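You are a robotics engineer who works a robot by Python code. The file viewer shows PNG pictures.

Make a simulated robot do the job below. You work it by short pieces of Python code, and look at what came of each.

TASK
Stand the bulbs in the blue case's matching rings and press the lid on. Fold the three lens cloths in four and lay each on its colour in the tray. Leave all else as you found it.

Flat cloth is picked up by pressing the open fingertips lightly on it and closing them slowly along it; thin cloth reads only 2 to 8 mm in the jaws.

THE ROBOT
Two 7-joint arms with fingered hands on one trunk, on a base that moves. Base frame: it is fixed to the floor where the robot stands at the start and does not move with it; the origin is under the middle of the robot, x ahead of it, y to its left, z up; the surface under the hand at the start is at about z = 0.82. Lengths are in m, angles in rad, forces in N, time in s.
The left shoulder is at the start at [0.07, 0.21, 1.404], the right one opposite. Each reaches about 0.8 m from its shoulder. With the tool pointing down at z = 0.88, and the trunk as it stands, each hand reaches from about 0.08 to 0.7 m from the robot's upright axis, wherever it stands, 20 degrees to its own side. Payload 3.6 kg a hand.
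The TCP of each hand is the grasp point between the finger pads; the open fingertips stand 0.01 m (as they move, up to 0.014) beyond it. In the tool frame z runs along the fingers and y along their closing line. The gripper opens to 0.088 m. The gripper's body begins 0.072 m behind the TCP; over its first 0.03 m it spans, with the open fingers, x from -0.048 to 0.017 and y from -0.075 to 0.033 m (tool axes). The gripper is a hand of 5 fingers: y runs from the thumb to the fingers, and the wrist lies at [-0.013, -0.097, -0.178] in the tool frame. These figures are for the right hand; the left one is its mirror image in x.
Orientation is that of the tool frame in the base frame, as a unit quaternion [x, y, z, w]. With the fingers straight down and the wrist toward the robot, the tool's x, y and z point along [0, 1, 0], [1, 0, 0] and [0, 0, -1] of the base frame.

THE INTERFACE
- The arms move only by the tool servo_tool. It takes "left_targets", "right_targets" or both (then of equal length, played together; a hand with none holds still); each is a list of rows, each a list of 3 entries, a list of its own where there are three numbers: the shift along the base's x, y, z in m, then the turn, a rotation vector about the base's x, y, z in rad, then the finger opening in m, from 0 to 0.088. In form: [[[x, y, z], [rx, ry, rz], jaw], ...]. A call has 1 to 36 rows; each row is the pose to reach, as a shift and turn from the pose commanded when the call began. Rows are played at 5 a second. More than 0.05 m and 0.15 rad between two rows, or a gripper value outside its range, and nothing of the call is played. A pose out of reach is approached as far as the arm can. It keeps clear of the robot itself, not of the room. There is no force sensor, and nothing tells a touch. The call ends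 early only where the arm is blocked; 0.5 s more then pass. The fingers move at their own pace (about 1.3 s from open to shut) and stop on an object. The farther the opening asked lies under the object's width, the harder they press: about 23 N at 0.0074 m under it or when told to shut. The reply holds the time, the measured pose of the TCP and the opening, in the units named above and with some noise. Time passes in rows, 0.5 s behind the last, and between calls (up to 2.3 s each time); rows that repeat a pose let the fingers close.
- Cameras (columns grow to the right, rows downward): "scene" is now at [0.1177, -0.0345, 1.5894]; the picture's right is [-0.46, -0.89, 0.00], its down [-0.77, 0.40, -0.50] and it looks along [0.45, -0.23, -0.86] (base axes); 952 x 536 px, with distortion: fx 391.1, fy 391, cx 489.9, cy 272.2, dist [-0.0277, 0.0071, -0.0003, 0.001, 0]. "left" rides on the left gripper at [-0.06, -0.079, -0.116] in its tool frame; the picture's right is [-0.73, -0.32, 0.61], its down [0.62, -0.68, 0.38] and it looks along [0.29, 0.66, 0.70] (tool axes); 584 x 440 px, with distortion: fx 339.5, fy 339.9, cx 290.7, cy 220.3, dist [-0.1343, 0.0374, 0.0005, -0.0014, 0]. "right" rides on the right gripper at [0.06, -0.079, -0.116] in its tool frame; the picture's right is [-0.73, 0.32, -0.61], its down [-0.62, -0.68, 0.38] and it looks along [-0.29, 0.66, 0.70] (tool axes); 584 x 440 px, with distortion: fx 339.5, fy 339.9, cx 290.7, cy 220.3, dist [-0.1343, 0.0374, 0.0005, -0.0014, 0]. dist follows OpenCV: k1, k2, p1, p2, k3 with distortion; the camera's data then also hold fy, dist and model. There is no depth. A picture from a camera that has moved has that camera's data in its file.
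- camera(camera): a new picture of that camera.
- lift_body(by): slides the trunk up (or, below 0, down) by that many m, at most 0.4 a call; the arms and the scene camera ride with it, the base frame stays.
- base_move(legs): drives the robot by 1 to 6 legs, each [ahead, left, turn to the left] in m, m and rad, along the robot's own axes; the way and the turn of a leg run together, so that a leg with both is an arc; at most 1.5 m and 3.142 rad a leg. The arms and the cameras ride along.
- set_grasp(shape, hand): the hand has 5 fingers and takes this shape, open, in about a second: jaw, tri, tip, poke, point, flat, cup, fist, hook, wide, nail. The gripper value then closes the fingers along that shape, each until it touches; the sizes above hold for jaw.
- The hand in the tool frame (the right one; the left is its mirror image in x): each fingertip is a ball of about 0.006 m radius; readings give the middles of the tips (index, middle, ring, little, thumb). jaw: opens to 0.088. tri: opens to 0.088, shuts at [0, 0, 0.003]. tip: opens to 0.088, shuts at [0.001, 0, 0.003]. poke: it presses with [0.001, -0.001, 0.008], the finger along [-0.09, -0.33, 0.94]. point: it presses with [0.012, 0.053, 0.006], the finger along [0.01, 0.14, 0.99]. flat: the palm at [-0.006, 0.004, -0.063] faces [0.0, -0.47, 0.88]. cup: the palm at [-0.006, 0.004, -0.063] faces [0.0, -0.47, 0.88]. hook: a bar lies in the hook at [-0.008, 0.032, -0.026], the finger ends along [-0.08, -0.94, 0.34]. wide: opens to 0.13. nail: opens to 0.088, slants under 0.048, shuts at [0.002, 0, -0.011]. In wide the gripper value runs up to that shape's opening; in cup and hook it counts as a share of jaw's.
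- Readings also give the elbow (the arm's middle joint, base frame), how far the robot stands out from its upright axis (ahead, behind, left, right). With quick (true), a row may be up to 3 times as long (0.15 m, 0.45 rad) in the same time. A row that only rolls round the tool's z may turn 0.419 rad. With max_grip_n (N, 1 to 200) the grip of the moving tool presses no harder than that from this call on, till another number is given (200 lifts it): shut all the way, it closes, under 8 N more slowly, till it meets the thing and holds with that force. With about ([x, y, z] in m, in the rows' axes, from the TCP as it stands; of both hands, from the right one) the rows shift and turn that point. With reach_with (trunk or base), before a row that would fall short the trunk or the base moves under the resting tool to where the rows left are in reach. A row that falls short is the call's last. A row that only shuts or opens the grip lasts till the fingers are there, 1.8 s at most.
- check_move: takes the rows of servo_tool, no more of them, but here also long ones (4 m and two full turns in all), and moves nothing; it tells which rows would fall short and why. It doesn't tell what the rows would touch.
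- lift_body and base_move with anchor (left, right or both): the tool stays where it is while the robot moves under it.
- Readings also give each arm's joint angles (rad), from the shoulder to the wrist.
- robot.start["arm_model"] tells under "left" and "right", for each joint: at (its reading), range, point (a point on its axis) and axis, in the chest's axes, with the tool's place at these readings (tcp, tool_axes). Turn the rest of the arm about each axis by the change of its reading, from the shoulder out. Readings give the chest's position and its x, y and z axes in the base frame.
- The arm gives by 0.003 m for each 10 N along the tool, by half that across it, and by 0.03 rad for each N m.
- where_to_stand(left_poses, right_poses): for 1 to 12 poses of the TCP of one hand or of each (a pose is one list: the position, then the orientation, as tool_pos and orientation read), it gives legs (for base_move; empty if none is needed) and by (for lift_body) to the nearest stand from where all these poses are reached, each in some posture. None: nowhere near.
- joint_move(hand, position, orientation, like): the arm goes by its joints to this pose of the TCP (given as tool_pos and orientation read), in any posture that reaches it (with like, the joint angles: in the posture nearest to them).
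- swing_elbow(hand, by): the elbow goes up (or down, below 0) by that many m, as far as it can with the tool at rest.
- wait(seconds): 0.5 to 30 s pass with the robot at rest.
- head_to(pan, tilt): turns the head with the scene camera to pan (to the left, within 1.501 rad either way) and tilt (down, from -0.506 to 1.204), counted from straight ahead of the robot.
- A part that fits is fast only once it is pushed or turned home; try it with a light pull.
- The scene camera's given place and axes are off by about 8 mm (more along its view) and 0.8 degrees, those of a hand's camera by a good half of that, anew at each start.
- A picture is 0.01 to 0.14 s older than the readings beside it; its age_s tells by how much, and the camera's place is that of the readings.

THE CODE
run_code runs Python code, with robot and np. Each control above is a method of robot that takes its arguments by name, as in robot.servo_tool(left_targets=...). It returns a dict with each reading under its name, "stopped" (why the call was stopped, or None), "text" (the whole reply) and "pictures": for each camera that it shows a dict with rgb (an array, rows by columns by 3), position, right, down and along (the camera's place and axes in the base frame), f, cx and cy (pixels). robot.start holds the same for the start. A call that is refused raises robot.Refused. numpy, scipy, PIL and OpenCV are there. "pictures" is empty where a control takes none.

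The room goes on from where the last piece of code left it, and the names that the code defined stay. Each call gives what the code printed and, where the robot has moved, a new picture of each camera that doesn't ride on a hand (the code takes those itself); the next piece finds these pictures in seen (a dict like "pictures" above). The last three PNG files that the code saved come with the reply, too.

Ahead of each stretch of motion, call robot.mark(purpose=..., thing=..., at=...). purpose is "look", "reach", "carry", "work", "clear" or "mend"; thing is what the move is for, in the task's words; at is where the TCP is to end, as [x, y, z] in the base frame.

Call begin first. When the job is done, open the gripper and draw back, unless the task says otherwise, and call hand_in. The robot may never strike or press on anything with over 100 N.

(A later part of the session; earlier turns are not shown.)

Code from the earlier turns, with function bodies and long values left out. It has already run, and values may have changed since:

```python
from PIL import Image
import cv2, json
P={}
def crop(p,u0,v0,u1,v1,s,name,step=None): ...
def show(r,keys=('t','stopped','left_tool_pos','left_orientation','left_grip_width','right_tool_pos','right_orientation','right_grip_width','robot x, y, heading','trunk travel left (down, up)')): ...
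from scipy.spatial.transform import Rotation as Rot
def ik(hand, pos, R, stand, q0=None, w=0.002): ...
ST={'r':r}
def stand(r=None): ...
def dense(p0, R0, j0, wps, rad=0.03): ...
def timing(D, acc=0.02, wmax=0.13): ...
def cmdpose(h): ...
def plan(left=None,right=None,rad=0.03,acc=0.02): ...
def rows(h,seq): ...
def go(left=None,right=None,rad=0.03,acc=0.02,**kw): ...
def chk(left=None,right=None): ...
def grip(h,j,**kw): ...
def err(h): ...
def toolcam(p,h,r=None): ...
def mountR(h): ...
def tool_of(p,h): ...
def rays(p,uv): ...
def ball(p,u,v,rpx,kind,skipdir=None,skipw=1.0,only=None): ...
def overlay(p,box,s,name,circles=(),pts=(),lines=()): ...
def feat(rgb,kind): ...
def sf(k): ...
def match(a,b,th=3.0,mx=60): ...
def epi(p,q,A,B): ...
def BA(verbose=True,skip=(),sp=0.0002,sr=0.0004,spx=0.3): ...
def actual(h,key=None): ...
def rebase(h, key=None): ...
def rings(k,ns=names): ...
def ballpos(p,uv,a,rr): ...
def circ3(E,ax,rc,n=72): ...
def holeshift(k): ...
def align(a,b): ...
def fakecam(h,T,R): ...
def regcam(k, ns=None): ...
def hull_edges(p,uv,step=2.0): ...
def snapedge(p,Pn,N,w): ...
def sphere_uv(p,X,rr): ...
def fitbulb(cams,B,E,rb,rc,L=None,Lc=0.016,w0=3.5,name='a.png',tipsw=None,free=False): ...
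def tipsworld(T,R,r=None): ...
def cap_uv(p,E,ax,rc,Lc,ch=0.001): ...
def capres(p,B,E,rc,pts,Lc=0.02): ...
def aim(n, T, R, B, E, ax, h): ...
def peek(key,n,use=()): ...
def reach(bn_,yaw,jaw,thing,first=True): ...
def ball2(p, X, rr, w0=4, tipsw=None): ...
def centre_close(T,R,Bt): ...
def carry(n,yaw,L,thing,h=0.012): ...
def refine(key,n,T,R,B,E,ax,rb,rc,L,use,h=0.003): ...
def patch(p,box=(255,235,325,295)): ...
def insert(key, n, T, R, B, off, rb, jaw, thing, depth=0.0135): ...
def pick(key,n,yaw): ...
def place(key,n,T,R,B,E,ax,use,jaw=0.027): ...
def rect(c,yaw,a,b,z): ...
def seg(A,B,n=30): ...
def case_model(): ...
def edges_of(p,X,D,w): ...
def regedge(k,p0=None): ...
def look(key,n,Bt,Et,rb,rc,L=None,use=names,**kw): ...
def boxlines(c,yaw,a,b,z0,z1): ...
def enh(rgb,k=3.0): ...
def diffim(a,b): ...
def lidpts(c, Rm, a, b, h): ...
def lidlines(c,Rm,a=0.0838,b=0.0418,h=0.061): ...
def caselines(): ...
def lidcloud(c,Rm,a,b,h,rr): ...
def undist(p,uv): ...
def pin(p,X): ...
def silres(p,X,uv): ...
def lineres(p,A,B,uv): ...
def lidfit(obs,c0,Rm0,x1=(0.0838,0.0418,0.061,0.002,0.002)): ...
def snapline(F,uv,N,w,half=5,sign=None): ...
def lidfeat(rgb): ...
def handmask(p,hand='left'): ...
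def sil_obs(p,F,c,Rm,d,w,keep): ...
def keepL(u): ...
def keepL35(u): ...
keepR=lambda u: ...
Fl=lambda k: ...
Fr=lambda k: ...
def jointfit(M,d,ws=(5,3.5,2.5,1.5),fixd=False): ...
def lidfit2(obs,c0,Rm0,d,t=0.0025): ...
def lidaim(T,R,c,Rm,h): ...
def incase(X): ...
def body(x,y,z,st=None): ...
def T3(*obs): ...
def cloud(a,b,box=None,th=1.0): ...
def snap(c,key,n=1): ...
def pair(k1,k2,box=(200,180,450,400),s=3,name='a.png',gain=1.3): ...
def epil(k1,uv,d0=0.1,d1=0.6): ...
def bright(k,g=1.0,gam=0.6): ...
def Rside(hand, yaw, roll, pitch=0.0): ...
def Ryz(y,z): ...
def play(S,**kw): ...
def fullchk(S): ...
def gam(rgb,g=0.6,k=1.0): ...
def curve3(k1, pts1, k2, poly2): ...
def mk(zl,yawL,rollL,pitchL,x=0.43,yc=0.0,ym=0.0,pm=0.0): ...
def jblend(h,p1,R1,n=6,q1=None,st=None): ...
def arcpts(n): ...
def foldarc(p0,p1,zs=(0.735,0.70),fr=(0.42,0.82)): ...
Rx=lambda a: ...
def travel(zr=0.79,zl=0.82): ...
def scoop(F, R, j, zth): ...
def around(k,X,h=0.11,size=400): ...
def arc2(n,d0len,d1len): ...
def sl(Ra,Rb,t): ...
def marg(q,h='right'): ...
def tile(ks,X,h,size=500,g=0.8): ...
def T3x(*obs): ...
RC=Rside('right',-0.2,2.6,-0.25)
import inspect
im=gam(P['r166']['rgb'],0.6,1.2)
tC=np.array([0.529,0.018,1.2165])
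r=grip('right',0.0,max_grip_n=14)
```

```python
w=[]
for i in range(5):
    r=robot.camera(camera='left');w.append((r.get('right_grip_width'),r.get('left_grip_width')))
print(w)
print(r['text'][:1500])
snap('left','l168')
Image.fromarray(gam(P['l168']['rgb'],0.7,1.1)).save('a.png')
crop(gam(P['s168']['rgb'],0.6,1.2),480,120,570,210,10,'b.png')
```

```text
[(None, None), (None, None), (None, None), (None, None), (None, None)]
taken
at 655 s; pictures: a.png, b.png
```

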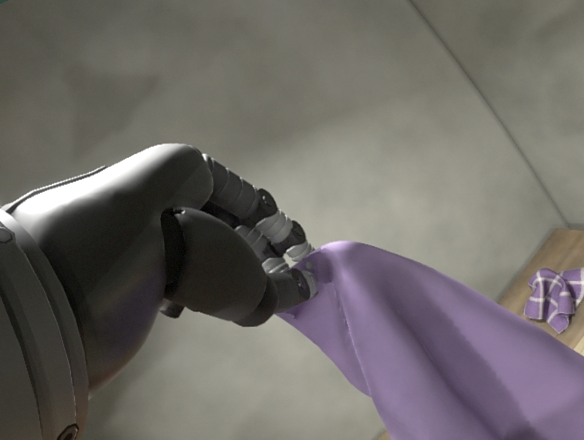

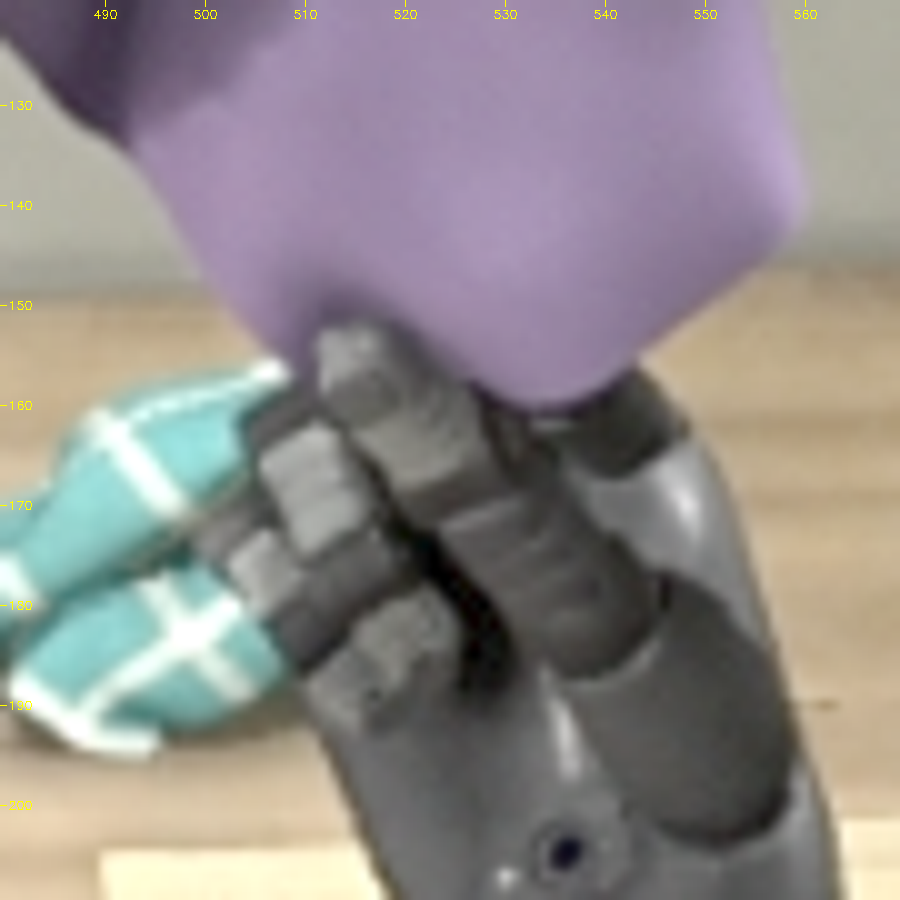

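```python
pl0=cmdpose('left')[0].copy();pr0=cmdpose('right')[0].copy()
pr=np.array([0.52,-0.01,1.43]);pl=np.array([0.54,0.135,1.33])
print(np.linalg.norm(pl0-pr0),np.linalg.norm(pl-pr))
n=8
Lp,Rp=arc2(n,0.212,0.177)
RL0=cmdpose('left')[1];RL1=Rside('left',-0.45,0.9,0.35)
Rs=[Rside('right',-0.2+0.25*t,2.6+(0.45-2.6)*t,-0.25+0.7*t) for t in np.linspace(0,1,n+1)[1:]]
Ls=[sl(RL0,RL1,t) for t in np.linspace(0,1,n+1)[1:]]
print([k for k in ST['r'].keys()])
qr=np.array(ST['r'][[k for k in ST['r'] if 'right' in k and 'joint' in k][0]]);ql=np.array(ST['r'][[k for k in ST['r'] if 'left' in k and 'joint' in k][0]])
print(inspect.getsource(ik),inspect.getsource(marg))
for a,b,c,d in zip(Lp,Rp,Ls,Rs):
    o=ik('right',b,d,stand(),qr);o2=ik('left',a,c,stand(),ql)
    print(np.round(a,3),np.round(b,3),o,o2)
    break
```

```text
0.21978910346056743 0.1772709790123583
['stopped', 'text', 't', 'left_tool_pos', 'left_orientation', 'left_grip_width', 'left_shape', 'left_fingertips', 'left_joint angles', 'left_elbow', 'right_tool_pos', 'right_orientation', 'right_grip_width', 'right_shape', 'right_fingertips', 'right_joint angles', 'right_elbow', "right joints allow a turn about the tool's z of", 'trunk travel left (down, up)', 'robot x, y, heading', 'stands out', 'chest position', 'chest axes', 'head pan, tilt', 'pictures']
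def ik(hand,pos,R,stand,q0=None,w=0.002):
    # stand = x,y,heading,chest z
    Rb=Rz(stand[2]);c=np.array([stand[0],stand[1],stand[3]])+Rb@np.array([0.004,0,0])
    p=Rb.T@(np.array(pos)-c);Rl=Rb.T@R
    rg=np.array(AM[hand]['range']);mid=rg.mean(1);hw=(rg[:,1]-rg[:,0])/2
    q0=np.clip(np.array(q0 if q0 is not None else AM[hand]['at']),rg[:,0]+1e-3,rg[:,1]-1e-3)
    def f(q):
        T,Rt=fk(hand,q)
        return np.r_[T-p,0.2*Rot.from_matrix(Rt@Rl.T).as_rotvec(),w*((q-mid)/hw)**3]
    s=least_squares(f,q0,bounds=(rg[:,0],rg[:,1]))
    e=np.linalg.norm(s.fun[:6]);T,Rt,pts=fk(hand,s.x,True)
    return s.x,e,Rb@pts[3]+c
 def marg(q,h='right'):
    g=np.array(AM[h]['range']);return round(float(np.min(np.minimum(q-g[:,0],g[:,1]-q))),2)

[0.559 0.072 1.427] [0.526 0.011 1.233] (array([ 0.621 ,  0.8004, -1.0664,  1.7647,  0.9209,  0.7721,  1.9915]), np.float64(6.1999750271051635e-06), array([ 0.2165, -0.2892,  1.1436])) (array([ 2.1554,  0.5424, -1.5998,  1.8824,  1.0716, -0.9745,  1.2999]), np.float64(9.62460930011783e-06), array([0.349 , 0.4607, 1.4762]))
at 655 s; pictures: none, as the robot has not moved
```

```python
def arc3(n,d0len,d1len):
    c0=(pl0+pr0)/2;c1=(pl+pr)/2;d0=pl0-pr0;d1=pl-pr;d0=d0/np.linalg.norm(d0);d1=d1/np.linalg.norm(d1);A=np.arccos(d0@d1);L=[];Rr=[]
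    for t in np.linspace(0,1,n+1)[1:]:
        d=(np.sin((1-t)*A)*d0+np.sin(t*A)*d1)/np.sin(A)*(d0len+(d1len-d0len)*t);c=c0*(1-t)+c1*t
        L.append(c+d/2);Rr.append(c-d/2)
    return L,Rr
Lp,Rp=arc3(n,0.208,0.177)
q1=qr.copy();q2=ql.copy()
for a,b,c,d in zip(Lp,Rp,Ls,Rs):
    q1,e1,el1=ik('right',b,d,stand(),q1);q2,e2,el2=ik('left',a,c,stand(),q2)
    print(np.round(a,3),np.round(b,3),np.round(q1,2),round(e1,4),marg(q1),np.round(el1,2),'|',round(e2,4),marg(q2,'left'))
S=plan(left=[(a,c,0.0,0.15) for a,c in zip(Lp,Ls)],right=[(b,d,0.0,0.15) for b,d in zip(Rp,Rs)])
print(len(S['left']))
r=robot.check_move(left_targets=rows('left',S['left']),right_targets=rows('right',S['right']));print(r['text'][:800])
```

```text
[0.561 0.085 1.421] [ 0.524 -0.001  1.239] [ 0.62  0.84 -1.06  1.78  0.93  0.78  2.01] 0.0 0.64 [ 0.21 -0.3   1.15] | 0.0 0.44
[0.562 0.107 1.413] [ 0.52  -0.017  1.262] [ 0.8   1.09 -1.18  1.97  1.11  0.55  1.89] 0.0 0.54 [ 0.19 -0.34  1.22] | 0.0 0.48
[0.561 0.125 1.401] [ 0.517 -0.029  1.288] [ 0.99  1.26 -1.21  2.1   1.21  0.26  1.83] 0.0 0.41 [ 0.17 -0.37  1.27] | 0.0 0.52
[0.559 0.138 1.387] [ 0.515 -0.036  1.317] [ 0.47  1.01 -0.28  2.18  1.41 -0.51  1.43] 0.0 0.33 [ 0.17 -0.34  1.19] | 0.0 0.52
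[0.556 0.145 1.371] [ 0.515 -0.038  1.346] [ 1.01  1.24 -0.71  2.21  1.32 -0.59  1.62] 0.0 0.31 [ 0.18 -0.37  1.28] | 0.0 0.49
[0.551 0.147 1.355] [ 0.516 -0.033  1.376] [ 1.61  1.23 -1.17  2.19  1.3  -0.79  1.63] 0.0 0.32 [ 0.19 -0.37  1.34] | 0.0 0.47
[0.546 0.143 1.341] [ 0.518 -0.024  1.404] [ 1.99  1.12 -1.43  2.16  1.29 -0.97  1.58] 0.0 0.36 [ 0.21 -0.35  1.39] | 0.0 0.45
[0.54  0.135 1.33 ] [ 0.52 -0.01  1.43] [ 2.24  0.98 -1.61  2.11  1.26 -1.08  1.5 ] 0.0 0.33 [ 0.22 -0.32  1.45] | 0.0 0.44
12
every row is in reach
left fingertips at the last pose, as now bent (base frame): [[0.544, 0.127, 1.335], [0.546, 0.138, 1.323], [0.542, 0.193, 1.345], [0.544, 0.202, 1.339], [0.534, 0.135, 1.328]]
right fingertips at the last pose, as now bent (base frame): [[0.522, -0.003, 1.431], [0.524, -0.014, 1.423], [0.494, -0.05, 1.464], [0.492, -0.061, 1.462], [0.517, -0.008, 1.424]]
at 655 s; pictures: scene
```

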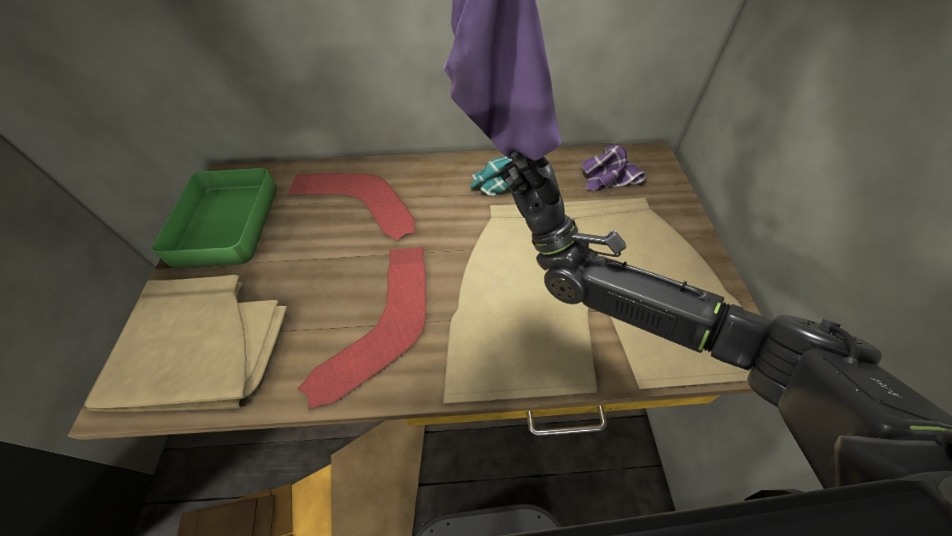

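```python
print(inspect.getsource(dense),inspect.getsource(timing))
for h in S:
    p0,R0=cmdpose(h);m=[]
    for p,R,j in S[h]:
        m.append((round(np.linalg.norm(p-p0),3),round(np.linalg.norm(Rot.from_matrix(R@R0.T).as_rotvec()),3)));p0,R0=p,R
    print(h,m)
```

```text
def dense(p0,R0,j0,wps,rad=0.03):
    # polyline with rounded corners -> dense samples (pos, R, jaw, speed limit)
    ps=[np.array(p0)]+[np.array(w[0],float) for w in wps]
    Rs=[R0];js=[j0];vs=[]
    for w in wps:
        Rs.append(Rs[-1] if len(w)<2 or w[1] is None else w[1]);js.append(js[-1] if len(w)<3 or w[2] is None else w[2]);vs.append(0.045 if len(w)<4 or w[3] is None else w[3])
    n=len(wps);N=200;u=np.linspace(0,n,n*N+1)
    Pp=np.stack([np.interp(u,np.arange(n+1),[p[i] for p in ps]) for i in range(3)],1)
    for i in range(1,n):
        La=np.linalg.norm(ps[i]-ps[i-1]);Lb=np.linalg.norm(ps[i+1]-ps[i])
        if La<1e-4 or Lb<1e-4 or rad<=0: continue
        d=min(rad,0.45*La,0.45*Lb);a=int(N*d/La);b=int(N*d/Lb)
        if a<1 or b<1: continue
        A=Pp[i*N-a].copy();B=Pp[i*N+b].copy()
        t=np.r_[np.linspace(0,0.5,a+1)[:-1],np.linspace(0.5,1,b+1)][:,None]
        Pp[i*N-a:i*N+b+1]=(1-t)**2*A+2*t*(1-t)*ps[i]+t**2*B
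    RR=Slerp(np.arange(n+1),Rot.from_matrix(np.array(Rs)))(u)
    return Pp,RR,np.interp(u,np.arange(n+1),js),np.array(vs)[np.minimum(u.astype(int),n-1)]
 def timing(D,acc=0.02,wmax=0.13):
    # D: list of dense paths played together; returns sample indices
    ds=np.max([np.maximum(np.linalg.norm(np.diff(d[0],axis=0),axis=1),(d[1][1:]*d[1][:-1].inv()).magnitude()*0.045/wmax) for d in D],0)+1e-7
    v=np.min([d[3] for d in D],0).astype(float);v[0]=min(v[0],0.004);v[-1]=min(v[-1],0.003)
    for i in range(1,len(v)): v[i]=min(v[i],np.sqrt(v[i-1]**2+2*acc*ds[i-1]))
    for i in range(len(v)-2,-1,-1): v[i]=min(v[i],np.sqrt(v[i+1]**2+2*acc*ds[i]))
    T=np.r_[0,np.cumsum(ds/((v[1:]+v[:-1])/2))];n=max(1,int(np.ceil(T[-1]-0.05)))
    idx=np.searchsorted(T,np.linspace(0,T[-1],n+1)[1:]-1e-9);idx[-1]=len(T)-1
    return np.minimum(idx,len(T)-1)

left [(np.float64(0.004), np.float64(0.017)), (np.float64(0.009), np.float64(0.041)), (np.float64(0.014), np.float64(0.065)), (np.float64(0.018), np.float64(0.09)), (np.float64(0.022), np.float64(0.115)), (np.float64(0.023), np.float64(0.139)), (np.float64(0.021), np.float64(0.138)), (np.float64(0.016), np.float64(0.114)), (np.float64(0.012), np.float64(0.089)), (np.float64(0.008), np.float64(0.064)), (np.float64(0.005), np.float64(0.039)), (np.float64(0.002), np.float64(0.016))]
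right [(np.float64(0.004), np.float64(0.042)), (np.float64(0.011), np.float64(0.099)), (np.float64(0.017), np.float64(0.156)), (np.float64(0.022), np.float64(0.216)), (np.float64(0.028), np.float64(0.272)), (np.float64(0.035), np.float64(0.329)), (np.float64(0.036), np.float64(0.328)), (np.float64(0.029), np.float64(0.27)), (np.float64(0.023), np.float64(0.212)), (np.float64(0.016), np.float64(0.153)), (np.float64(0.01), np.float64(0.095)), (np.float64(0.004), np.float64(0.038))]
at 655 s; pictures: none, as the robot has not moved
```

```python
robot.mark(purpose='work',thing='purple lens cloth',at=pr.tolist())
r=go(left=[(a,c,0.0,0.042) for a,c in zip(Lp,Ls)],right=[(b,d,0.0,0.042) for b,d in zip(Rp,Rs)]);show(r)
snap('right','r169');snap('left','l169');snap('scene','s169')
Image.fromarray(np.hstack([gam(P['l169']['rgb'],0.7,1.1),gam(P['r169']['rgb'],0.7,1.1)])).save('a.png')
```

```text
{'t': 660.3, 'stopped': None, 'left_tool_pos': [0.5384, 0.1363, 1.3295], 'left_orientation': [0.712, 0.536, -0.278, 0.359], 'left_grip_width': 0.0023, 'right_tool_pos': [0.5202, -0.0087, 1.4289], 'right_orientation': [0.692, 0.653, 0.307, -0.008], 'right_grip_width': 0.0001, 'robot x, y, heading': [0.0252, 0.1354, -0.063], 'trunk travel left (down, up)': [-0.859, 0.081]}
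at 661 s; pictures: scene, a.png
```

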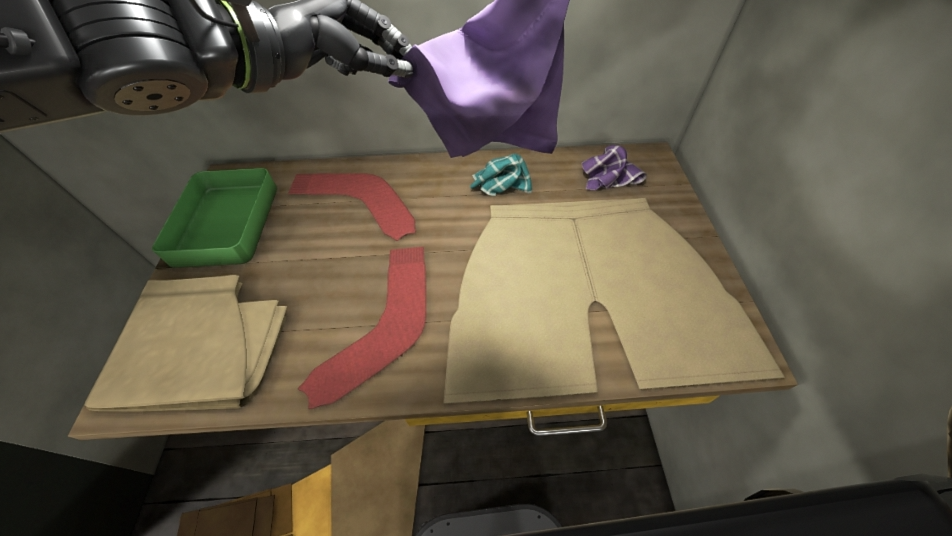

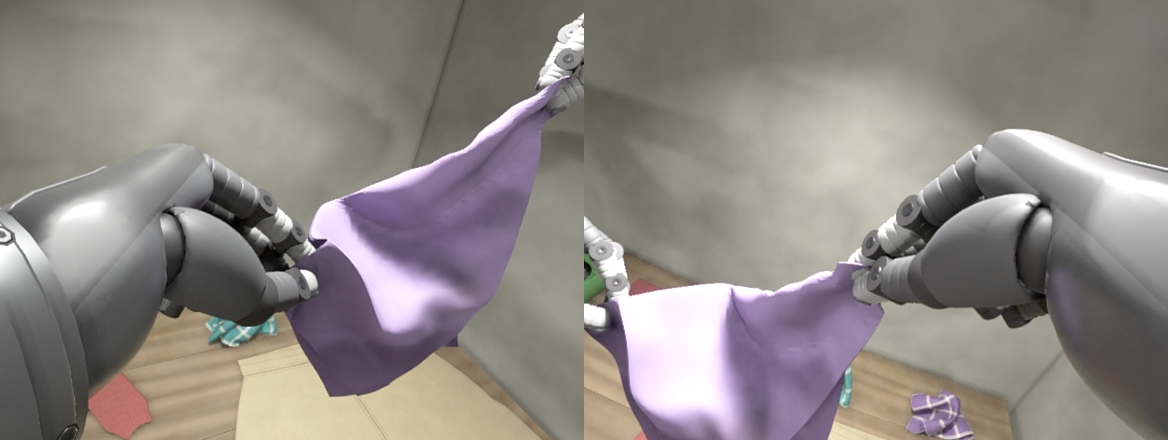

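```python
tl=np.array([0.52,0.17,1.27]);RL2=Rside('left',-0.25,1.3,0.1)
robot.mark(purpose='clear',thing='purple lens cloth',at=tl.tolist())
p,R=cmdpose('left')
r=go(left=[(p+np.array([0,0.006,0.003]),R,0.035,0.003),(p+np.array([-0.005,0.04,0.0]),sl(R,RL2,0.4),0.05,0.02),(tl,RL2,0.05,0.03)]);show(r)
robot.wait(seconds=1.0)
snap('right','r170');snap('left','l170');snap('scene','s170')
Image.fromarray(np.hstack([gam(P['l170']['rgb'],0.8,1.0),gam(P['r170']['rgb'],0.8,1.0)])).save('a.png')
```

```text
{'t': 663.8, 'stopped': None, 'left_tool_pos': [0.519, 0.1717, 1.269], 'left_orientation': [0.609, 0.512, -0.454, 0.401], 'left_grip_width': 0.0492, 'right_tool_pos': [0.52, -0.0085, 1.4292], 'right_orientation': [0.692, 0.653, 0.307, -0.008], 'right_grip_width': 0.0001, 'robot x, y, heading': [0.0252, 0.1354, -0.063], 'trunk travel left (down, up)': [-0.859, 0.081]}
at 666 s; pictures: scene, a.png
```

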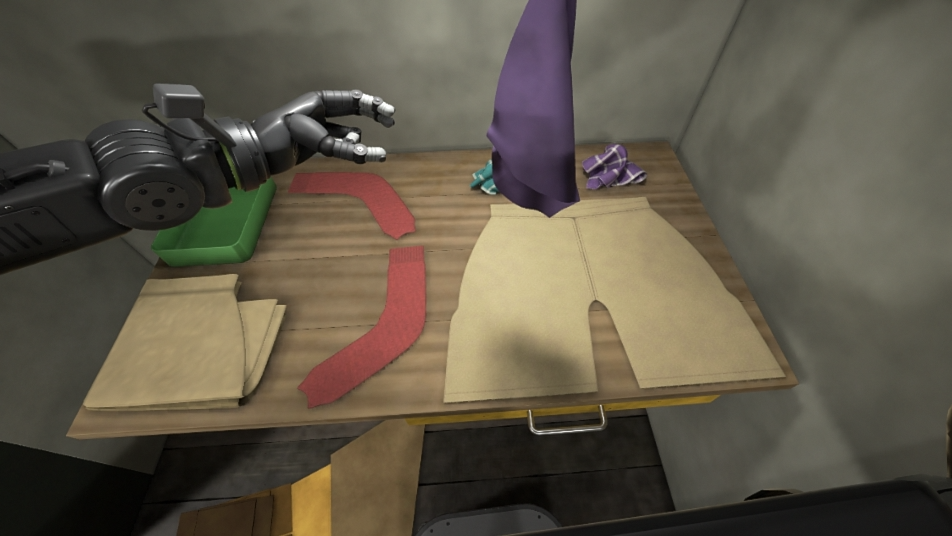

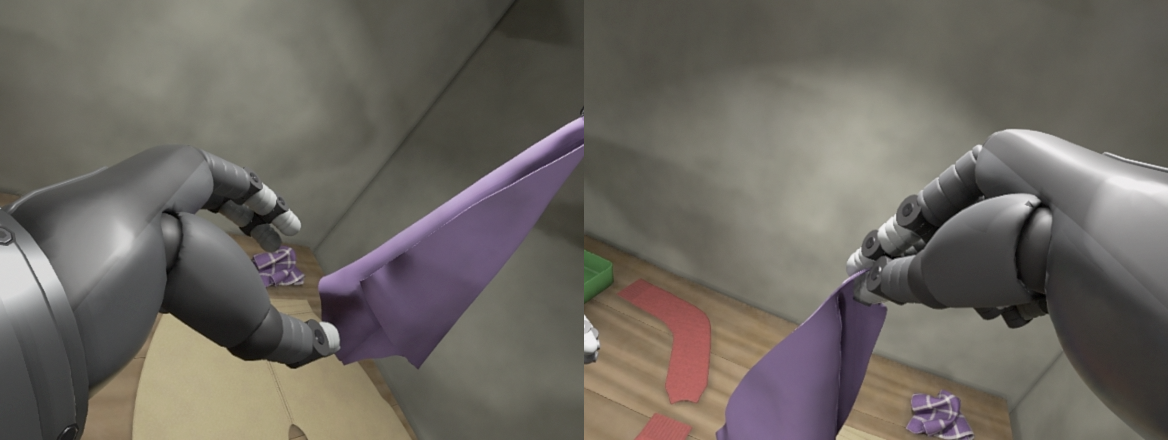

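```python
crop(gam(P['l170']['rgb'],0.7,1.1),300,100,584,400,4,'a.png')
crop(gam(P['s170']['rgb'],0.6,1.2),460,0,610,230,5,'b.png')
crop(gam(P['r170']['rgb'],0.7,1.1),110,240,330,440,5,'c.png')
```

```text
at 666 s; pictures: a.png, b.png, c.png
```

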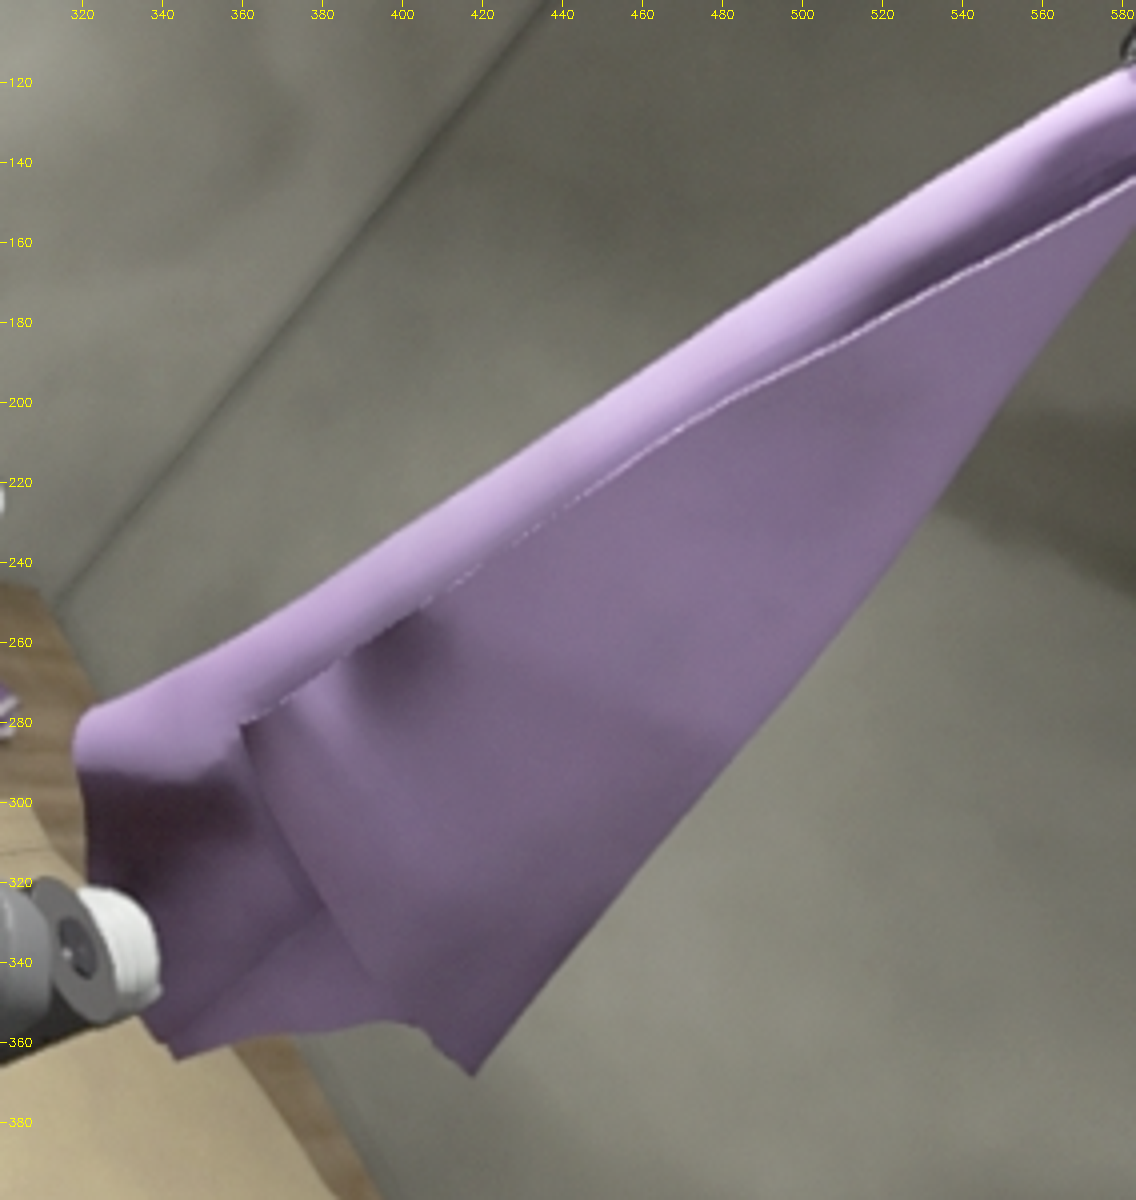

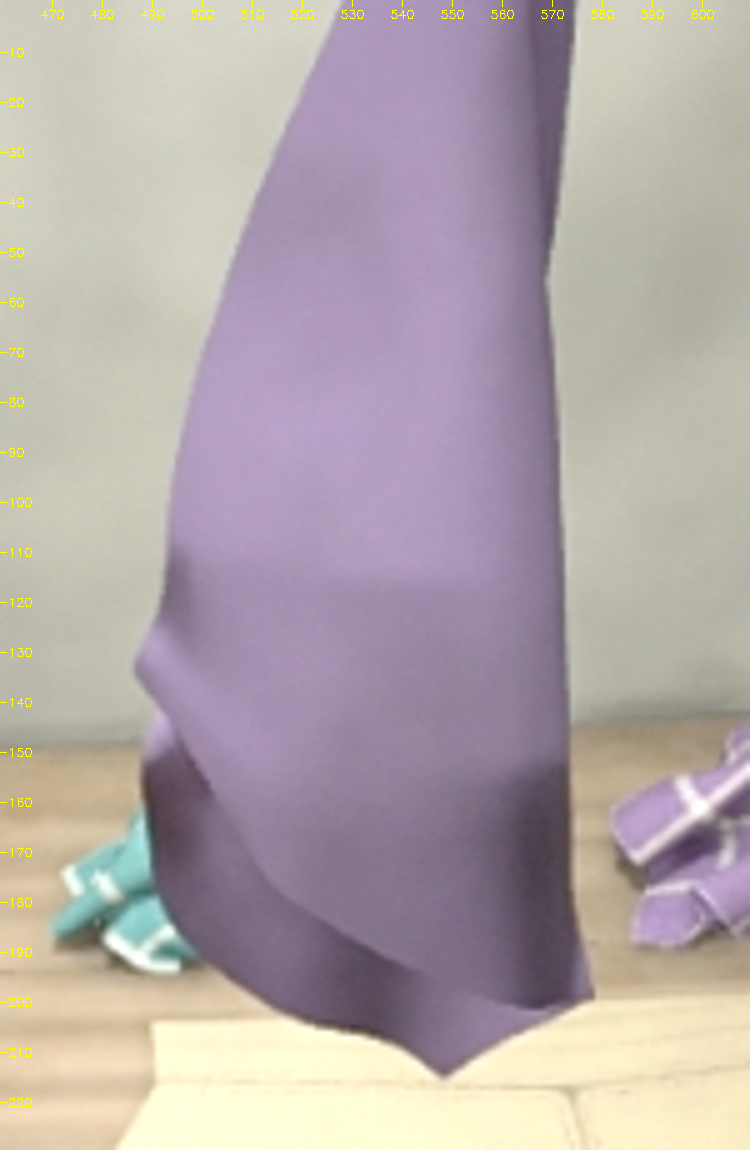

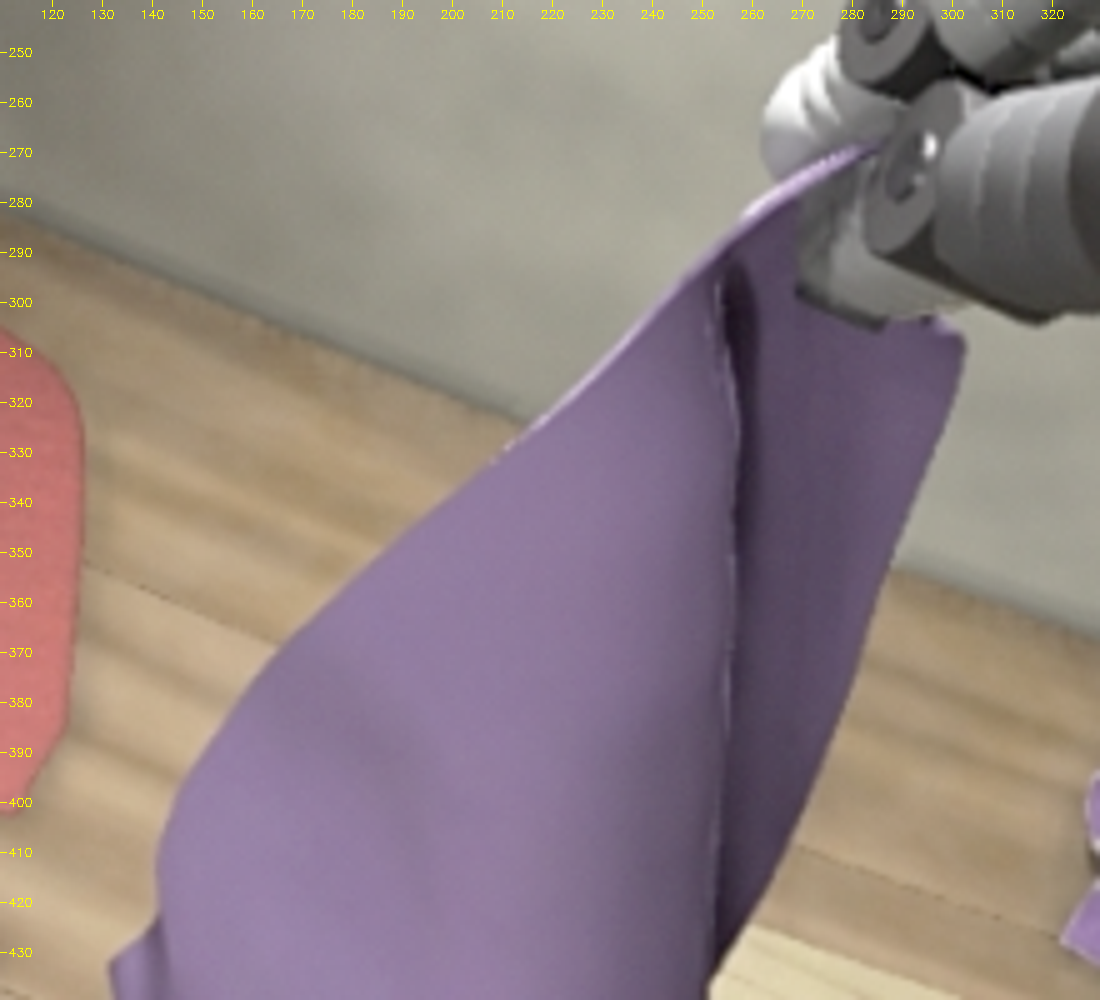

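```python
print('c2',T3(('l170',359.5,280.5),('s170',486.5,133),('r170',131.5,433)))
print('c2',T3(('l170',359.5,280.5),('s170',486.5,133)),T3(('l170',359.5,280.5),('r170',131.5,433)))
print('low',T3(('l170',343.5,364),('s170',548,215)))
print('fold',T3(('l170',418,368),('s170',570,201)))
side=[(486.5,133),(491,124),(493,110),(494,95),(499,72),(507,45),(517,20),(527,0)]
print(curve3('l170',[(380,269),(405,252),(440,226),(480,200),(530,174)],'s170',side))
bot=[(486.5,133),(495,144),(505,161),(516,178),(535,190),(550,198),(565,201.5),(572,200)]
print(curve3('l170',[(365,298),(377,322),(392,347),(405,356)],'s170',bot))
sec=[(493,141),(488,150),(489,170),(494,186),(505,196),(518,203),(535,207),(548,215)]
print(curve3('l170',[(318,285),(321,305)],'s170',sec))
```

```text
c2 (array([0.5399, 0.058 , 1.2365]), np.float64(4.0))
c2 (array([0.5437, 0.0557, 1.2351]), np.float64(2.9)) (array([0.5395, 0.0594, 1.2342]), np.float64(2.4))
low (array([ 0.5213, -0.0283,  1.1092]), np.float64(0.3))
fold (array([ 0.4732, -0.0336,  1.1811]), np.float64(0.1))
(380, 269) [0.5386 0.0518 1.2513] [490. 125.] 0.1
(405, 252) [0.5347 0.0493 1.2748] [493. 108.] 0.1
(440, 226) [0.5304 0.0465 1.3063] [497.  81.] 0.1
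(480, 200) [0.5249 0.0402 1.3371] [505.  52.] 0.1
(530, 174) [0.5157 0.0309 1.3702] [519.  16.] 0.1
[[0.5386 0.0518 1.2513]
 [0.5347 0.0493 1.2748]
 [0.5304 0.0465 1.3063]
 [0.5249 0.0402 1.3371]
 [0.5157 0.0309 1.3702]]
(365, 298) [0.5336 0.0432 1.2207] [498. 149.] 0.1
(377, 322) [0.5144 0.0357 1.2127] [507. 165.] 0.1
(392, 347) [0.4935 0.0245 1.2044] [520. 181.] 0.1
(405, 356) [0.4823 0.0185 1.2063] [527. 185.] 0.1
[[0.5336 0.0432 1.2207]
 [0.5144 0.0357 1.2127]
 [0.4935 0.0245 1.2044]
 [0.4823 0.0185 1.2063]]
(318, 285) [0.5711 0.0488 1.1917] [488. 151.] 0.1
(321, 305) [0.5545 0.0509 1.1843] [489. 164.] 0.1
[[0.5711 0.0488 1.1917]
 [0.5545 0.0509 1.1843]]
at 666 s; pictures: none, as the robot has not moved
```

```python
RD=Rside('left',-0.62,1.55,0.05)
pin=np.array([0.531,0.0434,1.241])
tD=pin-RD@np.array([0,0.010,0.003])
pre=tD-RD[:,2]*0.045
print(np.round(tD,3),np.round(pre,3),np.round(RD,2))
q,e,el=ik('left',tD,RD,stand(),ST['r']['left_joint angles']);print(np.round(q,2),e,marg(q,'left'),el)
robot.mark(purpose='reach',thing='purple lens cloth',at=tD.tolist())
r=go(left=[(pre,RD,0.036,0.035)]);show(r)
snap('right','r171');snap('left','l171');snap('scene','s171')
crop(gam(P['l171']['rgb'],0.7,1.1),220,140,520,440,4,'a.png')
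crop(gam(P['s171']['rgb'],0.6,1.2),400,40,610,230,5,'b.png')
```

```text
[0.524 0.051 1.241] [0.548 0.089 1.242] [[ 0.01  0.84 -0.54]
 [ 0.02 -0.54 -0.84]
 [-1.    0.   -0.02]]
[ 1.65  0.62 -1.97  1.66  0.69  0.53  2.41] 1.8715316506652467e-05 0.59 [0.3841 0.4809 1.3318]
{'t': 668.3, 'stopped': None, 'left_tool_pos': [0.5472, 0.0899, 1.2406], 'left_orientation': [0.626, 0.343, -0.614, 0.336], 'left_grip_width': 0.0363, 'right_tool_pos': [0.5199, -0.0092, 1.4292], 'right_orientation': [0.692, 0.653, 0.308, -0.01], 'right_grip_width': 0.0001, 'robot x, y, heading': [0.0252, 0.1354, -0.063], 'trunk travel left (down, up)': [-0.857, 0.083]}
at 668 s; pictures: scene, a.png, b.png
```

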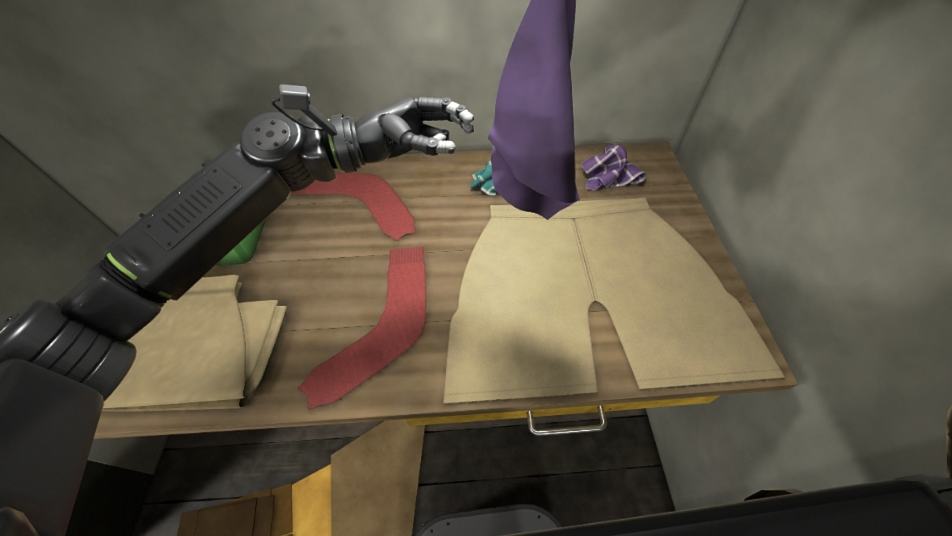

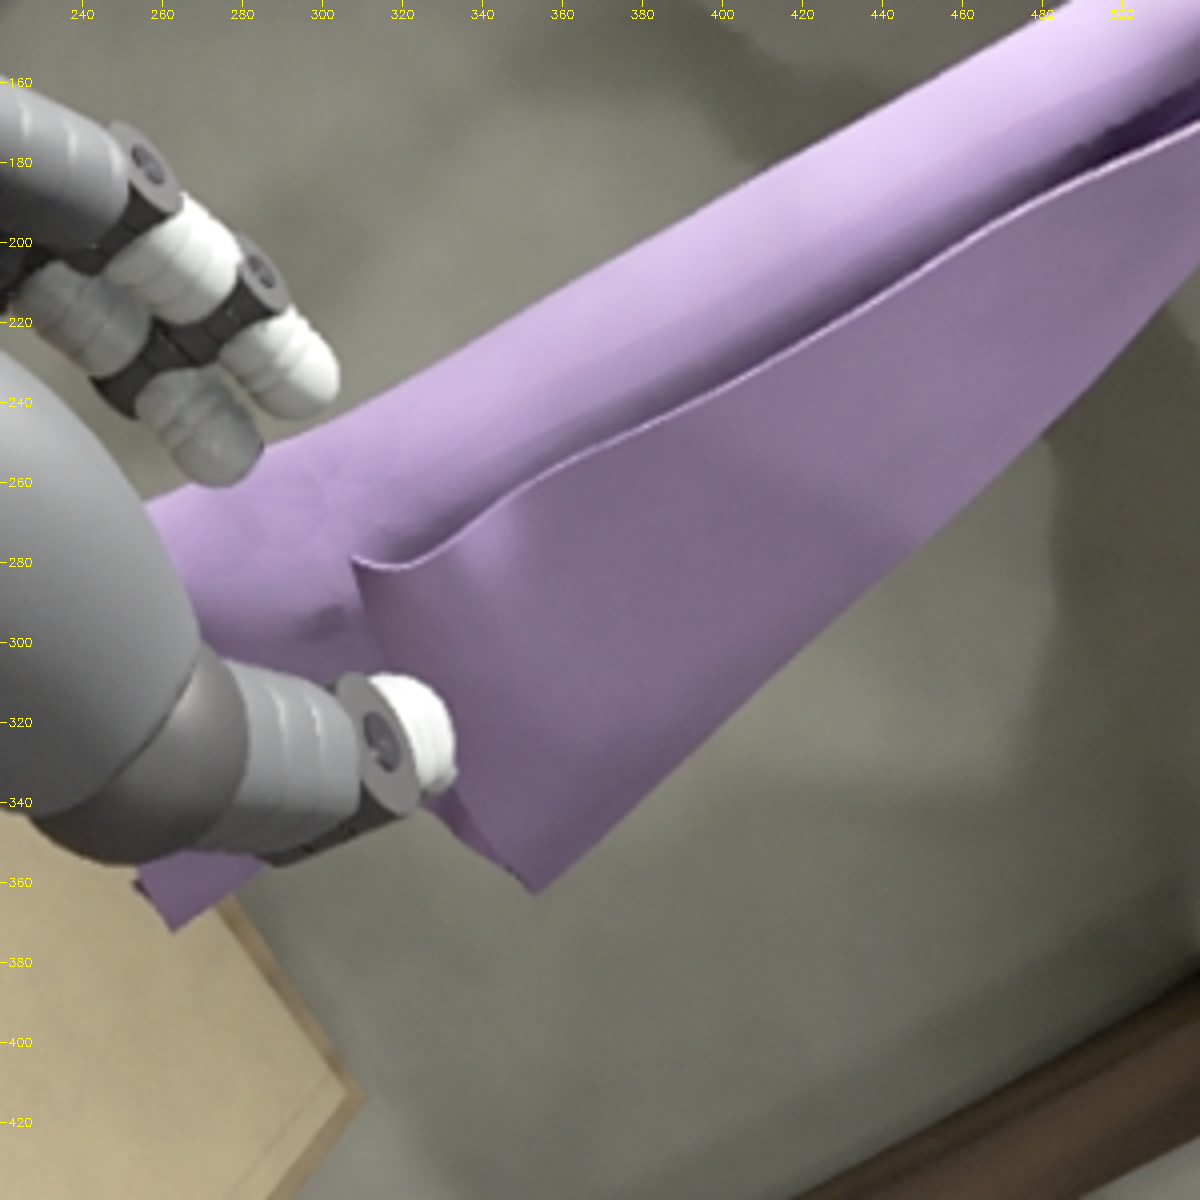

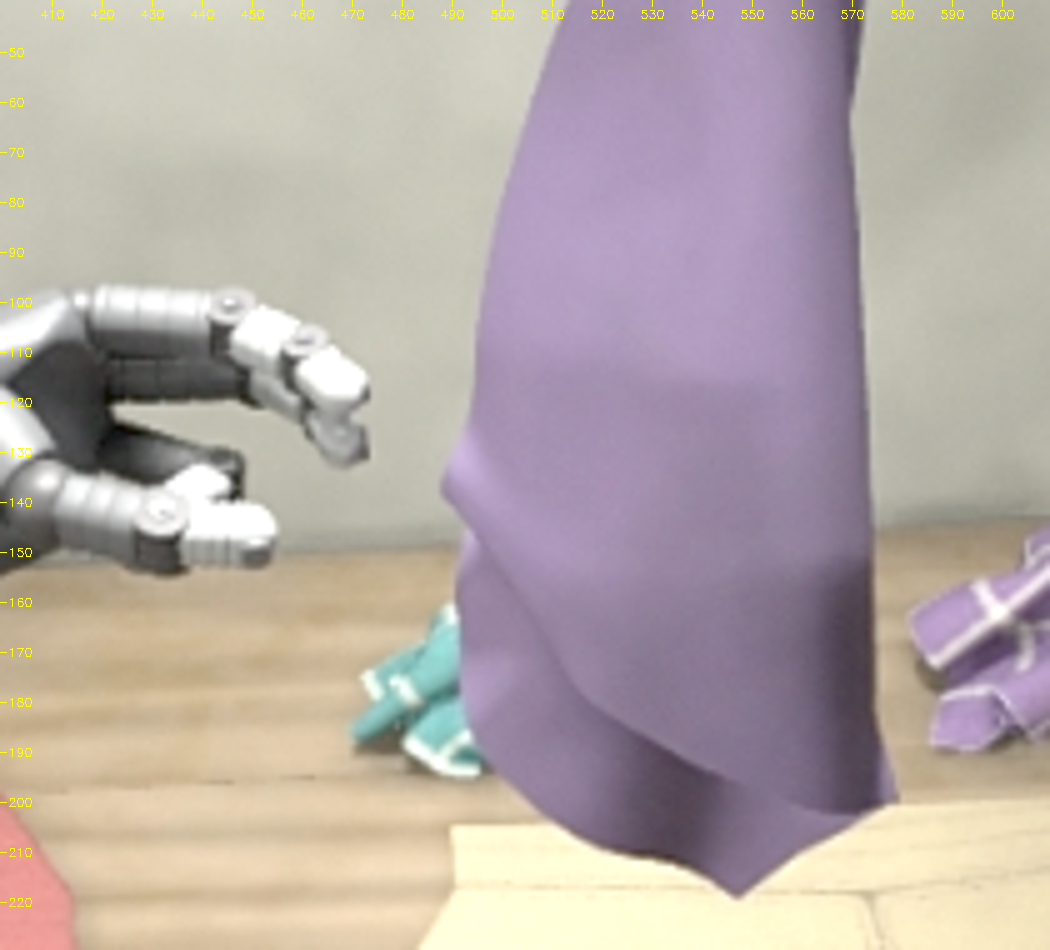

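```python
c2,e=T3(('l171',307.5,279),('s171',487.7,137));print(c2,e)
print(T3(('l171',307.5,279),('l170',359.5,280.5)))
side=[(487.7,137),(489,131),(493,124),(494,110),(495.5,97),(500,75),(507,50),(513,40)]
E=curve3('l171',[(320,281),(335,273),(360,256),(400,236),(440,212)],'s171',side)
print(np.round((np.vstack([c2,E])-tD)@RD,4))
```

```text
[0.5439 0.0538 1.2336] 2.2
(array([0.5431, 0.0545, 1.2324]), np.float64(0.3))
(320, 281) [0.538 0.055 1.238] [488. 137.] 1.1
(335, 273) [0.5364 0.0534 1.2473] [489. 132.] 0.1
(360, 256) [0.5352 0.0487 1.2633] [493. 119.] 0.1
(400, 236) [0.5304 0.048  1.2871] [495. 102.] 0.2
(440, 212) [0.5271 0.0449 1.3111] [499.  81.] 0.1
[[ 0.0077  0.0152 -0.0126]
 [ 0.0033  0.0096 -0.0105]
 [-0.006   0.0092 -0.0084]
 [-0.0221  0.0107 -0.0042]
 [-0.046   0.007  -0.0015]
 [-0.0701  0.006   0.0024]]
at 668 s; pictures: none, as the robot has not moved
```

```python
tD2=tD+RD@np.array([0.003,0.003,0.005])
robot.mark(purpose='reach',thing='purple lens cloth',at=tD2.tolist())
r=go(left=[(tD2-RD[:,2]*0.025,RD,0.036,0.02),(tD2,RD,0.036,0.012)])
snap('right','r172');snap('left','l172');snap('scene','s172')
crop(gam(P['l172']['rgb'],0.7,1.1),200,140,460,400,4,'a.png')
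crop(gam(P['s172']['rgb'],0.6,1.2),420,60,610,230,5,'b.png')
```

```text
at 670 s; pictures: scene, a.png, b.png
```

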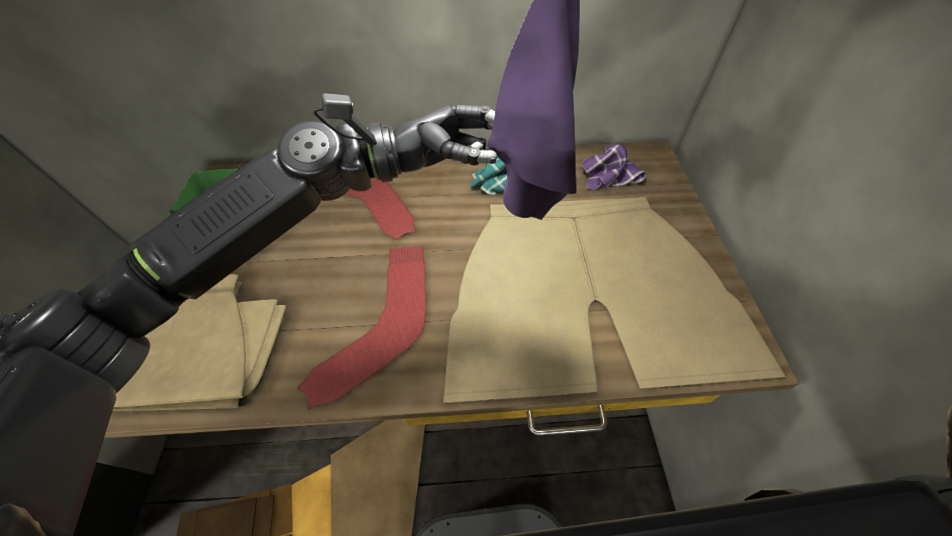

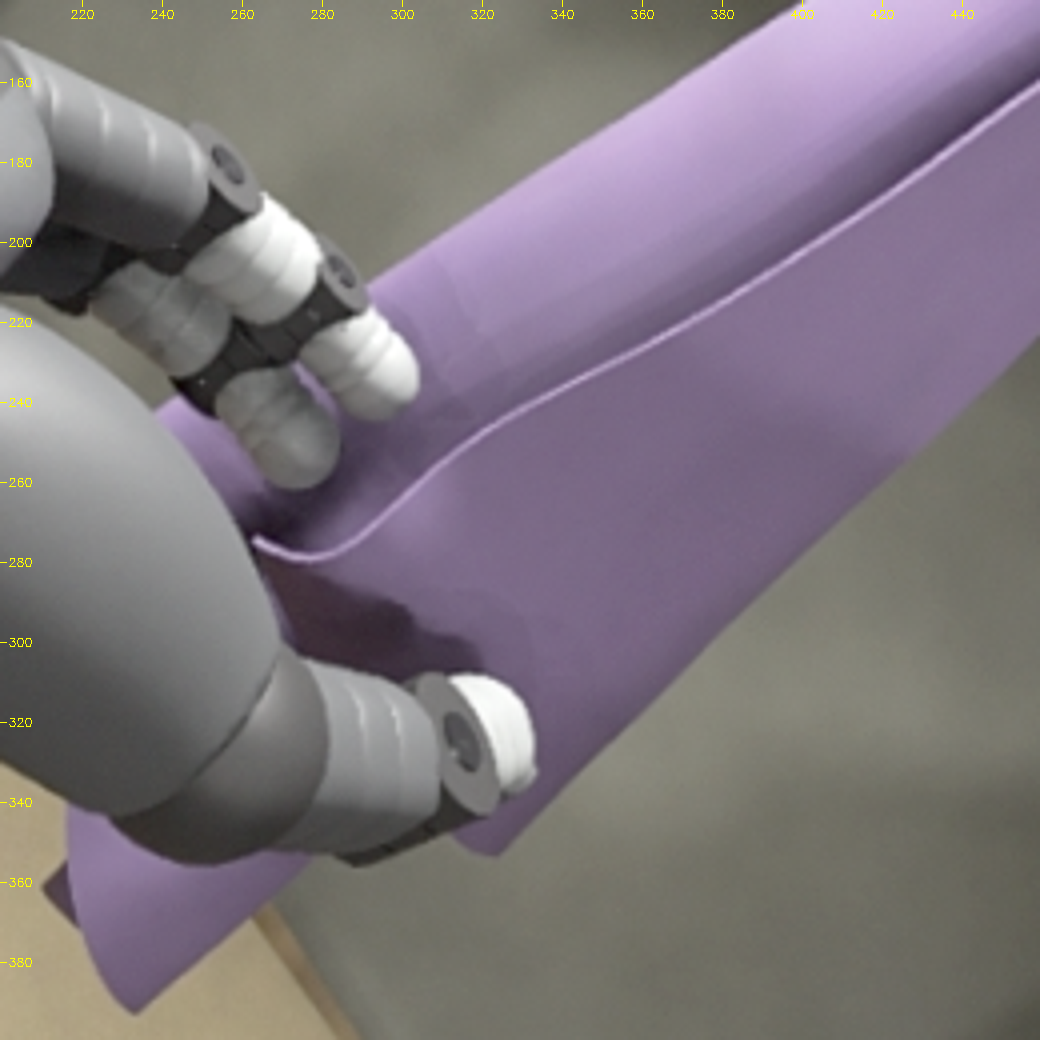

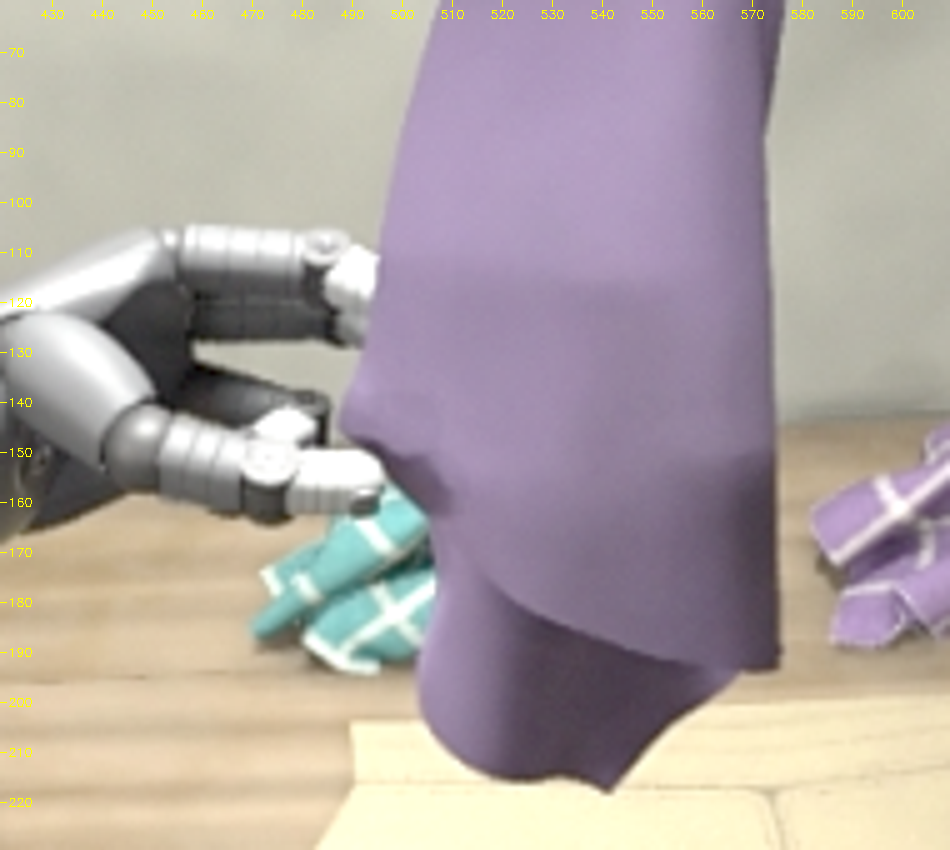

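```python
c2,e=T3(('l172',263,274.5),('s172',488,145));print(c2,e)
side=[(488,145),(487.5,141),(490,133),(493,127),(495,110),(497,97),(502,77),(507,60)]
E=curve3('l172',[(277,279),(292,270),(320,247),(360,226)],'s172',side)
print(np.round((np.vstack([c2,E])-tD2)@RD,4))
```

```text
[0.5327 0.0548 1.2305] 1.0
(277, 279) [0.5273 0.056  1.2358] [488. 144.] 0.1
(292, 270) [0.5262 0.0553 1.2439] [488. 138.] 0.2
(320, 247) [0.5266 0.05   1.2588] [493. 126.] 0.1
(360, 226) [0.5228 0.0491 1.2781] [495. 112.] 0.0
[[ 0.0077  0.0023 -0.0123]
 [ 0.0024 -0.0029 -0.0105]
 [-0.0057 -0.0034 -0.0095]
 [-0.0207 -0.0002 -0.0056]
 [-0.0401 -0.0029 -0.0032]]
at 670 s; pictures: none, as the robot has not moved
```

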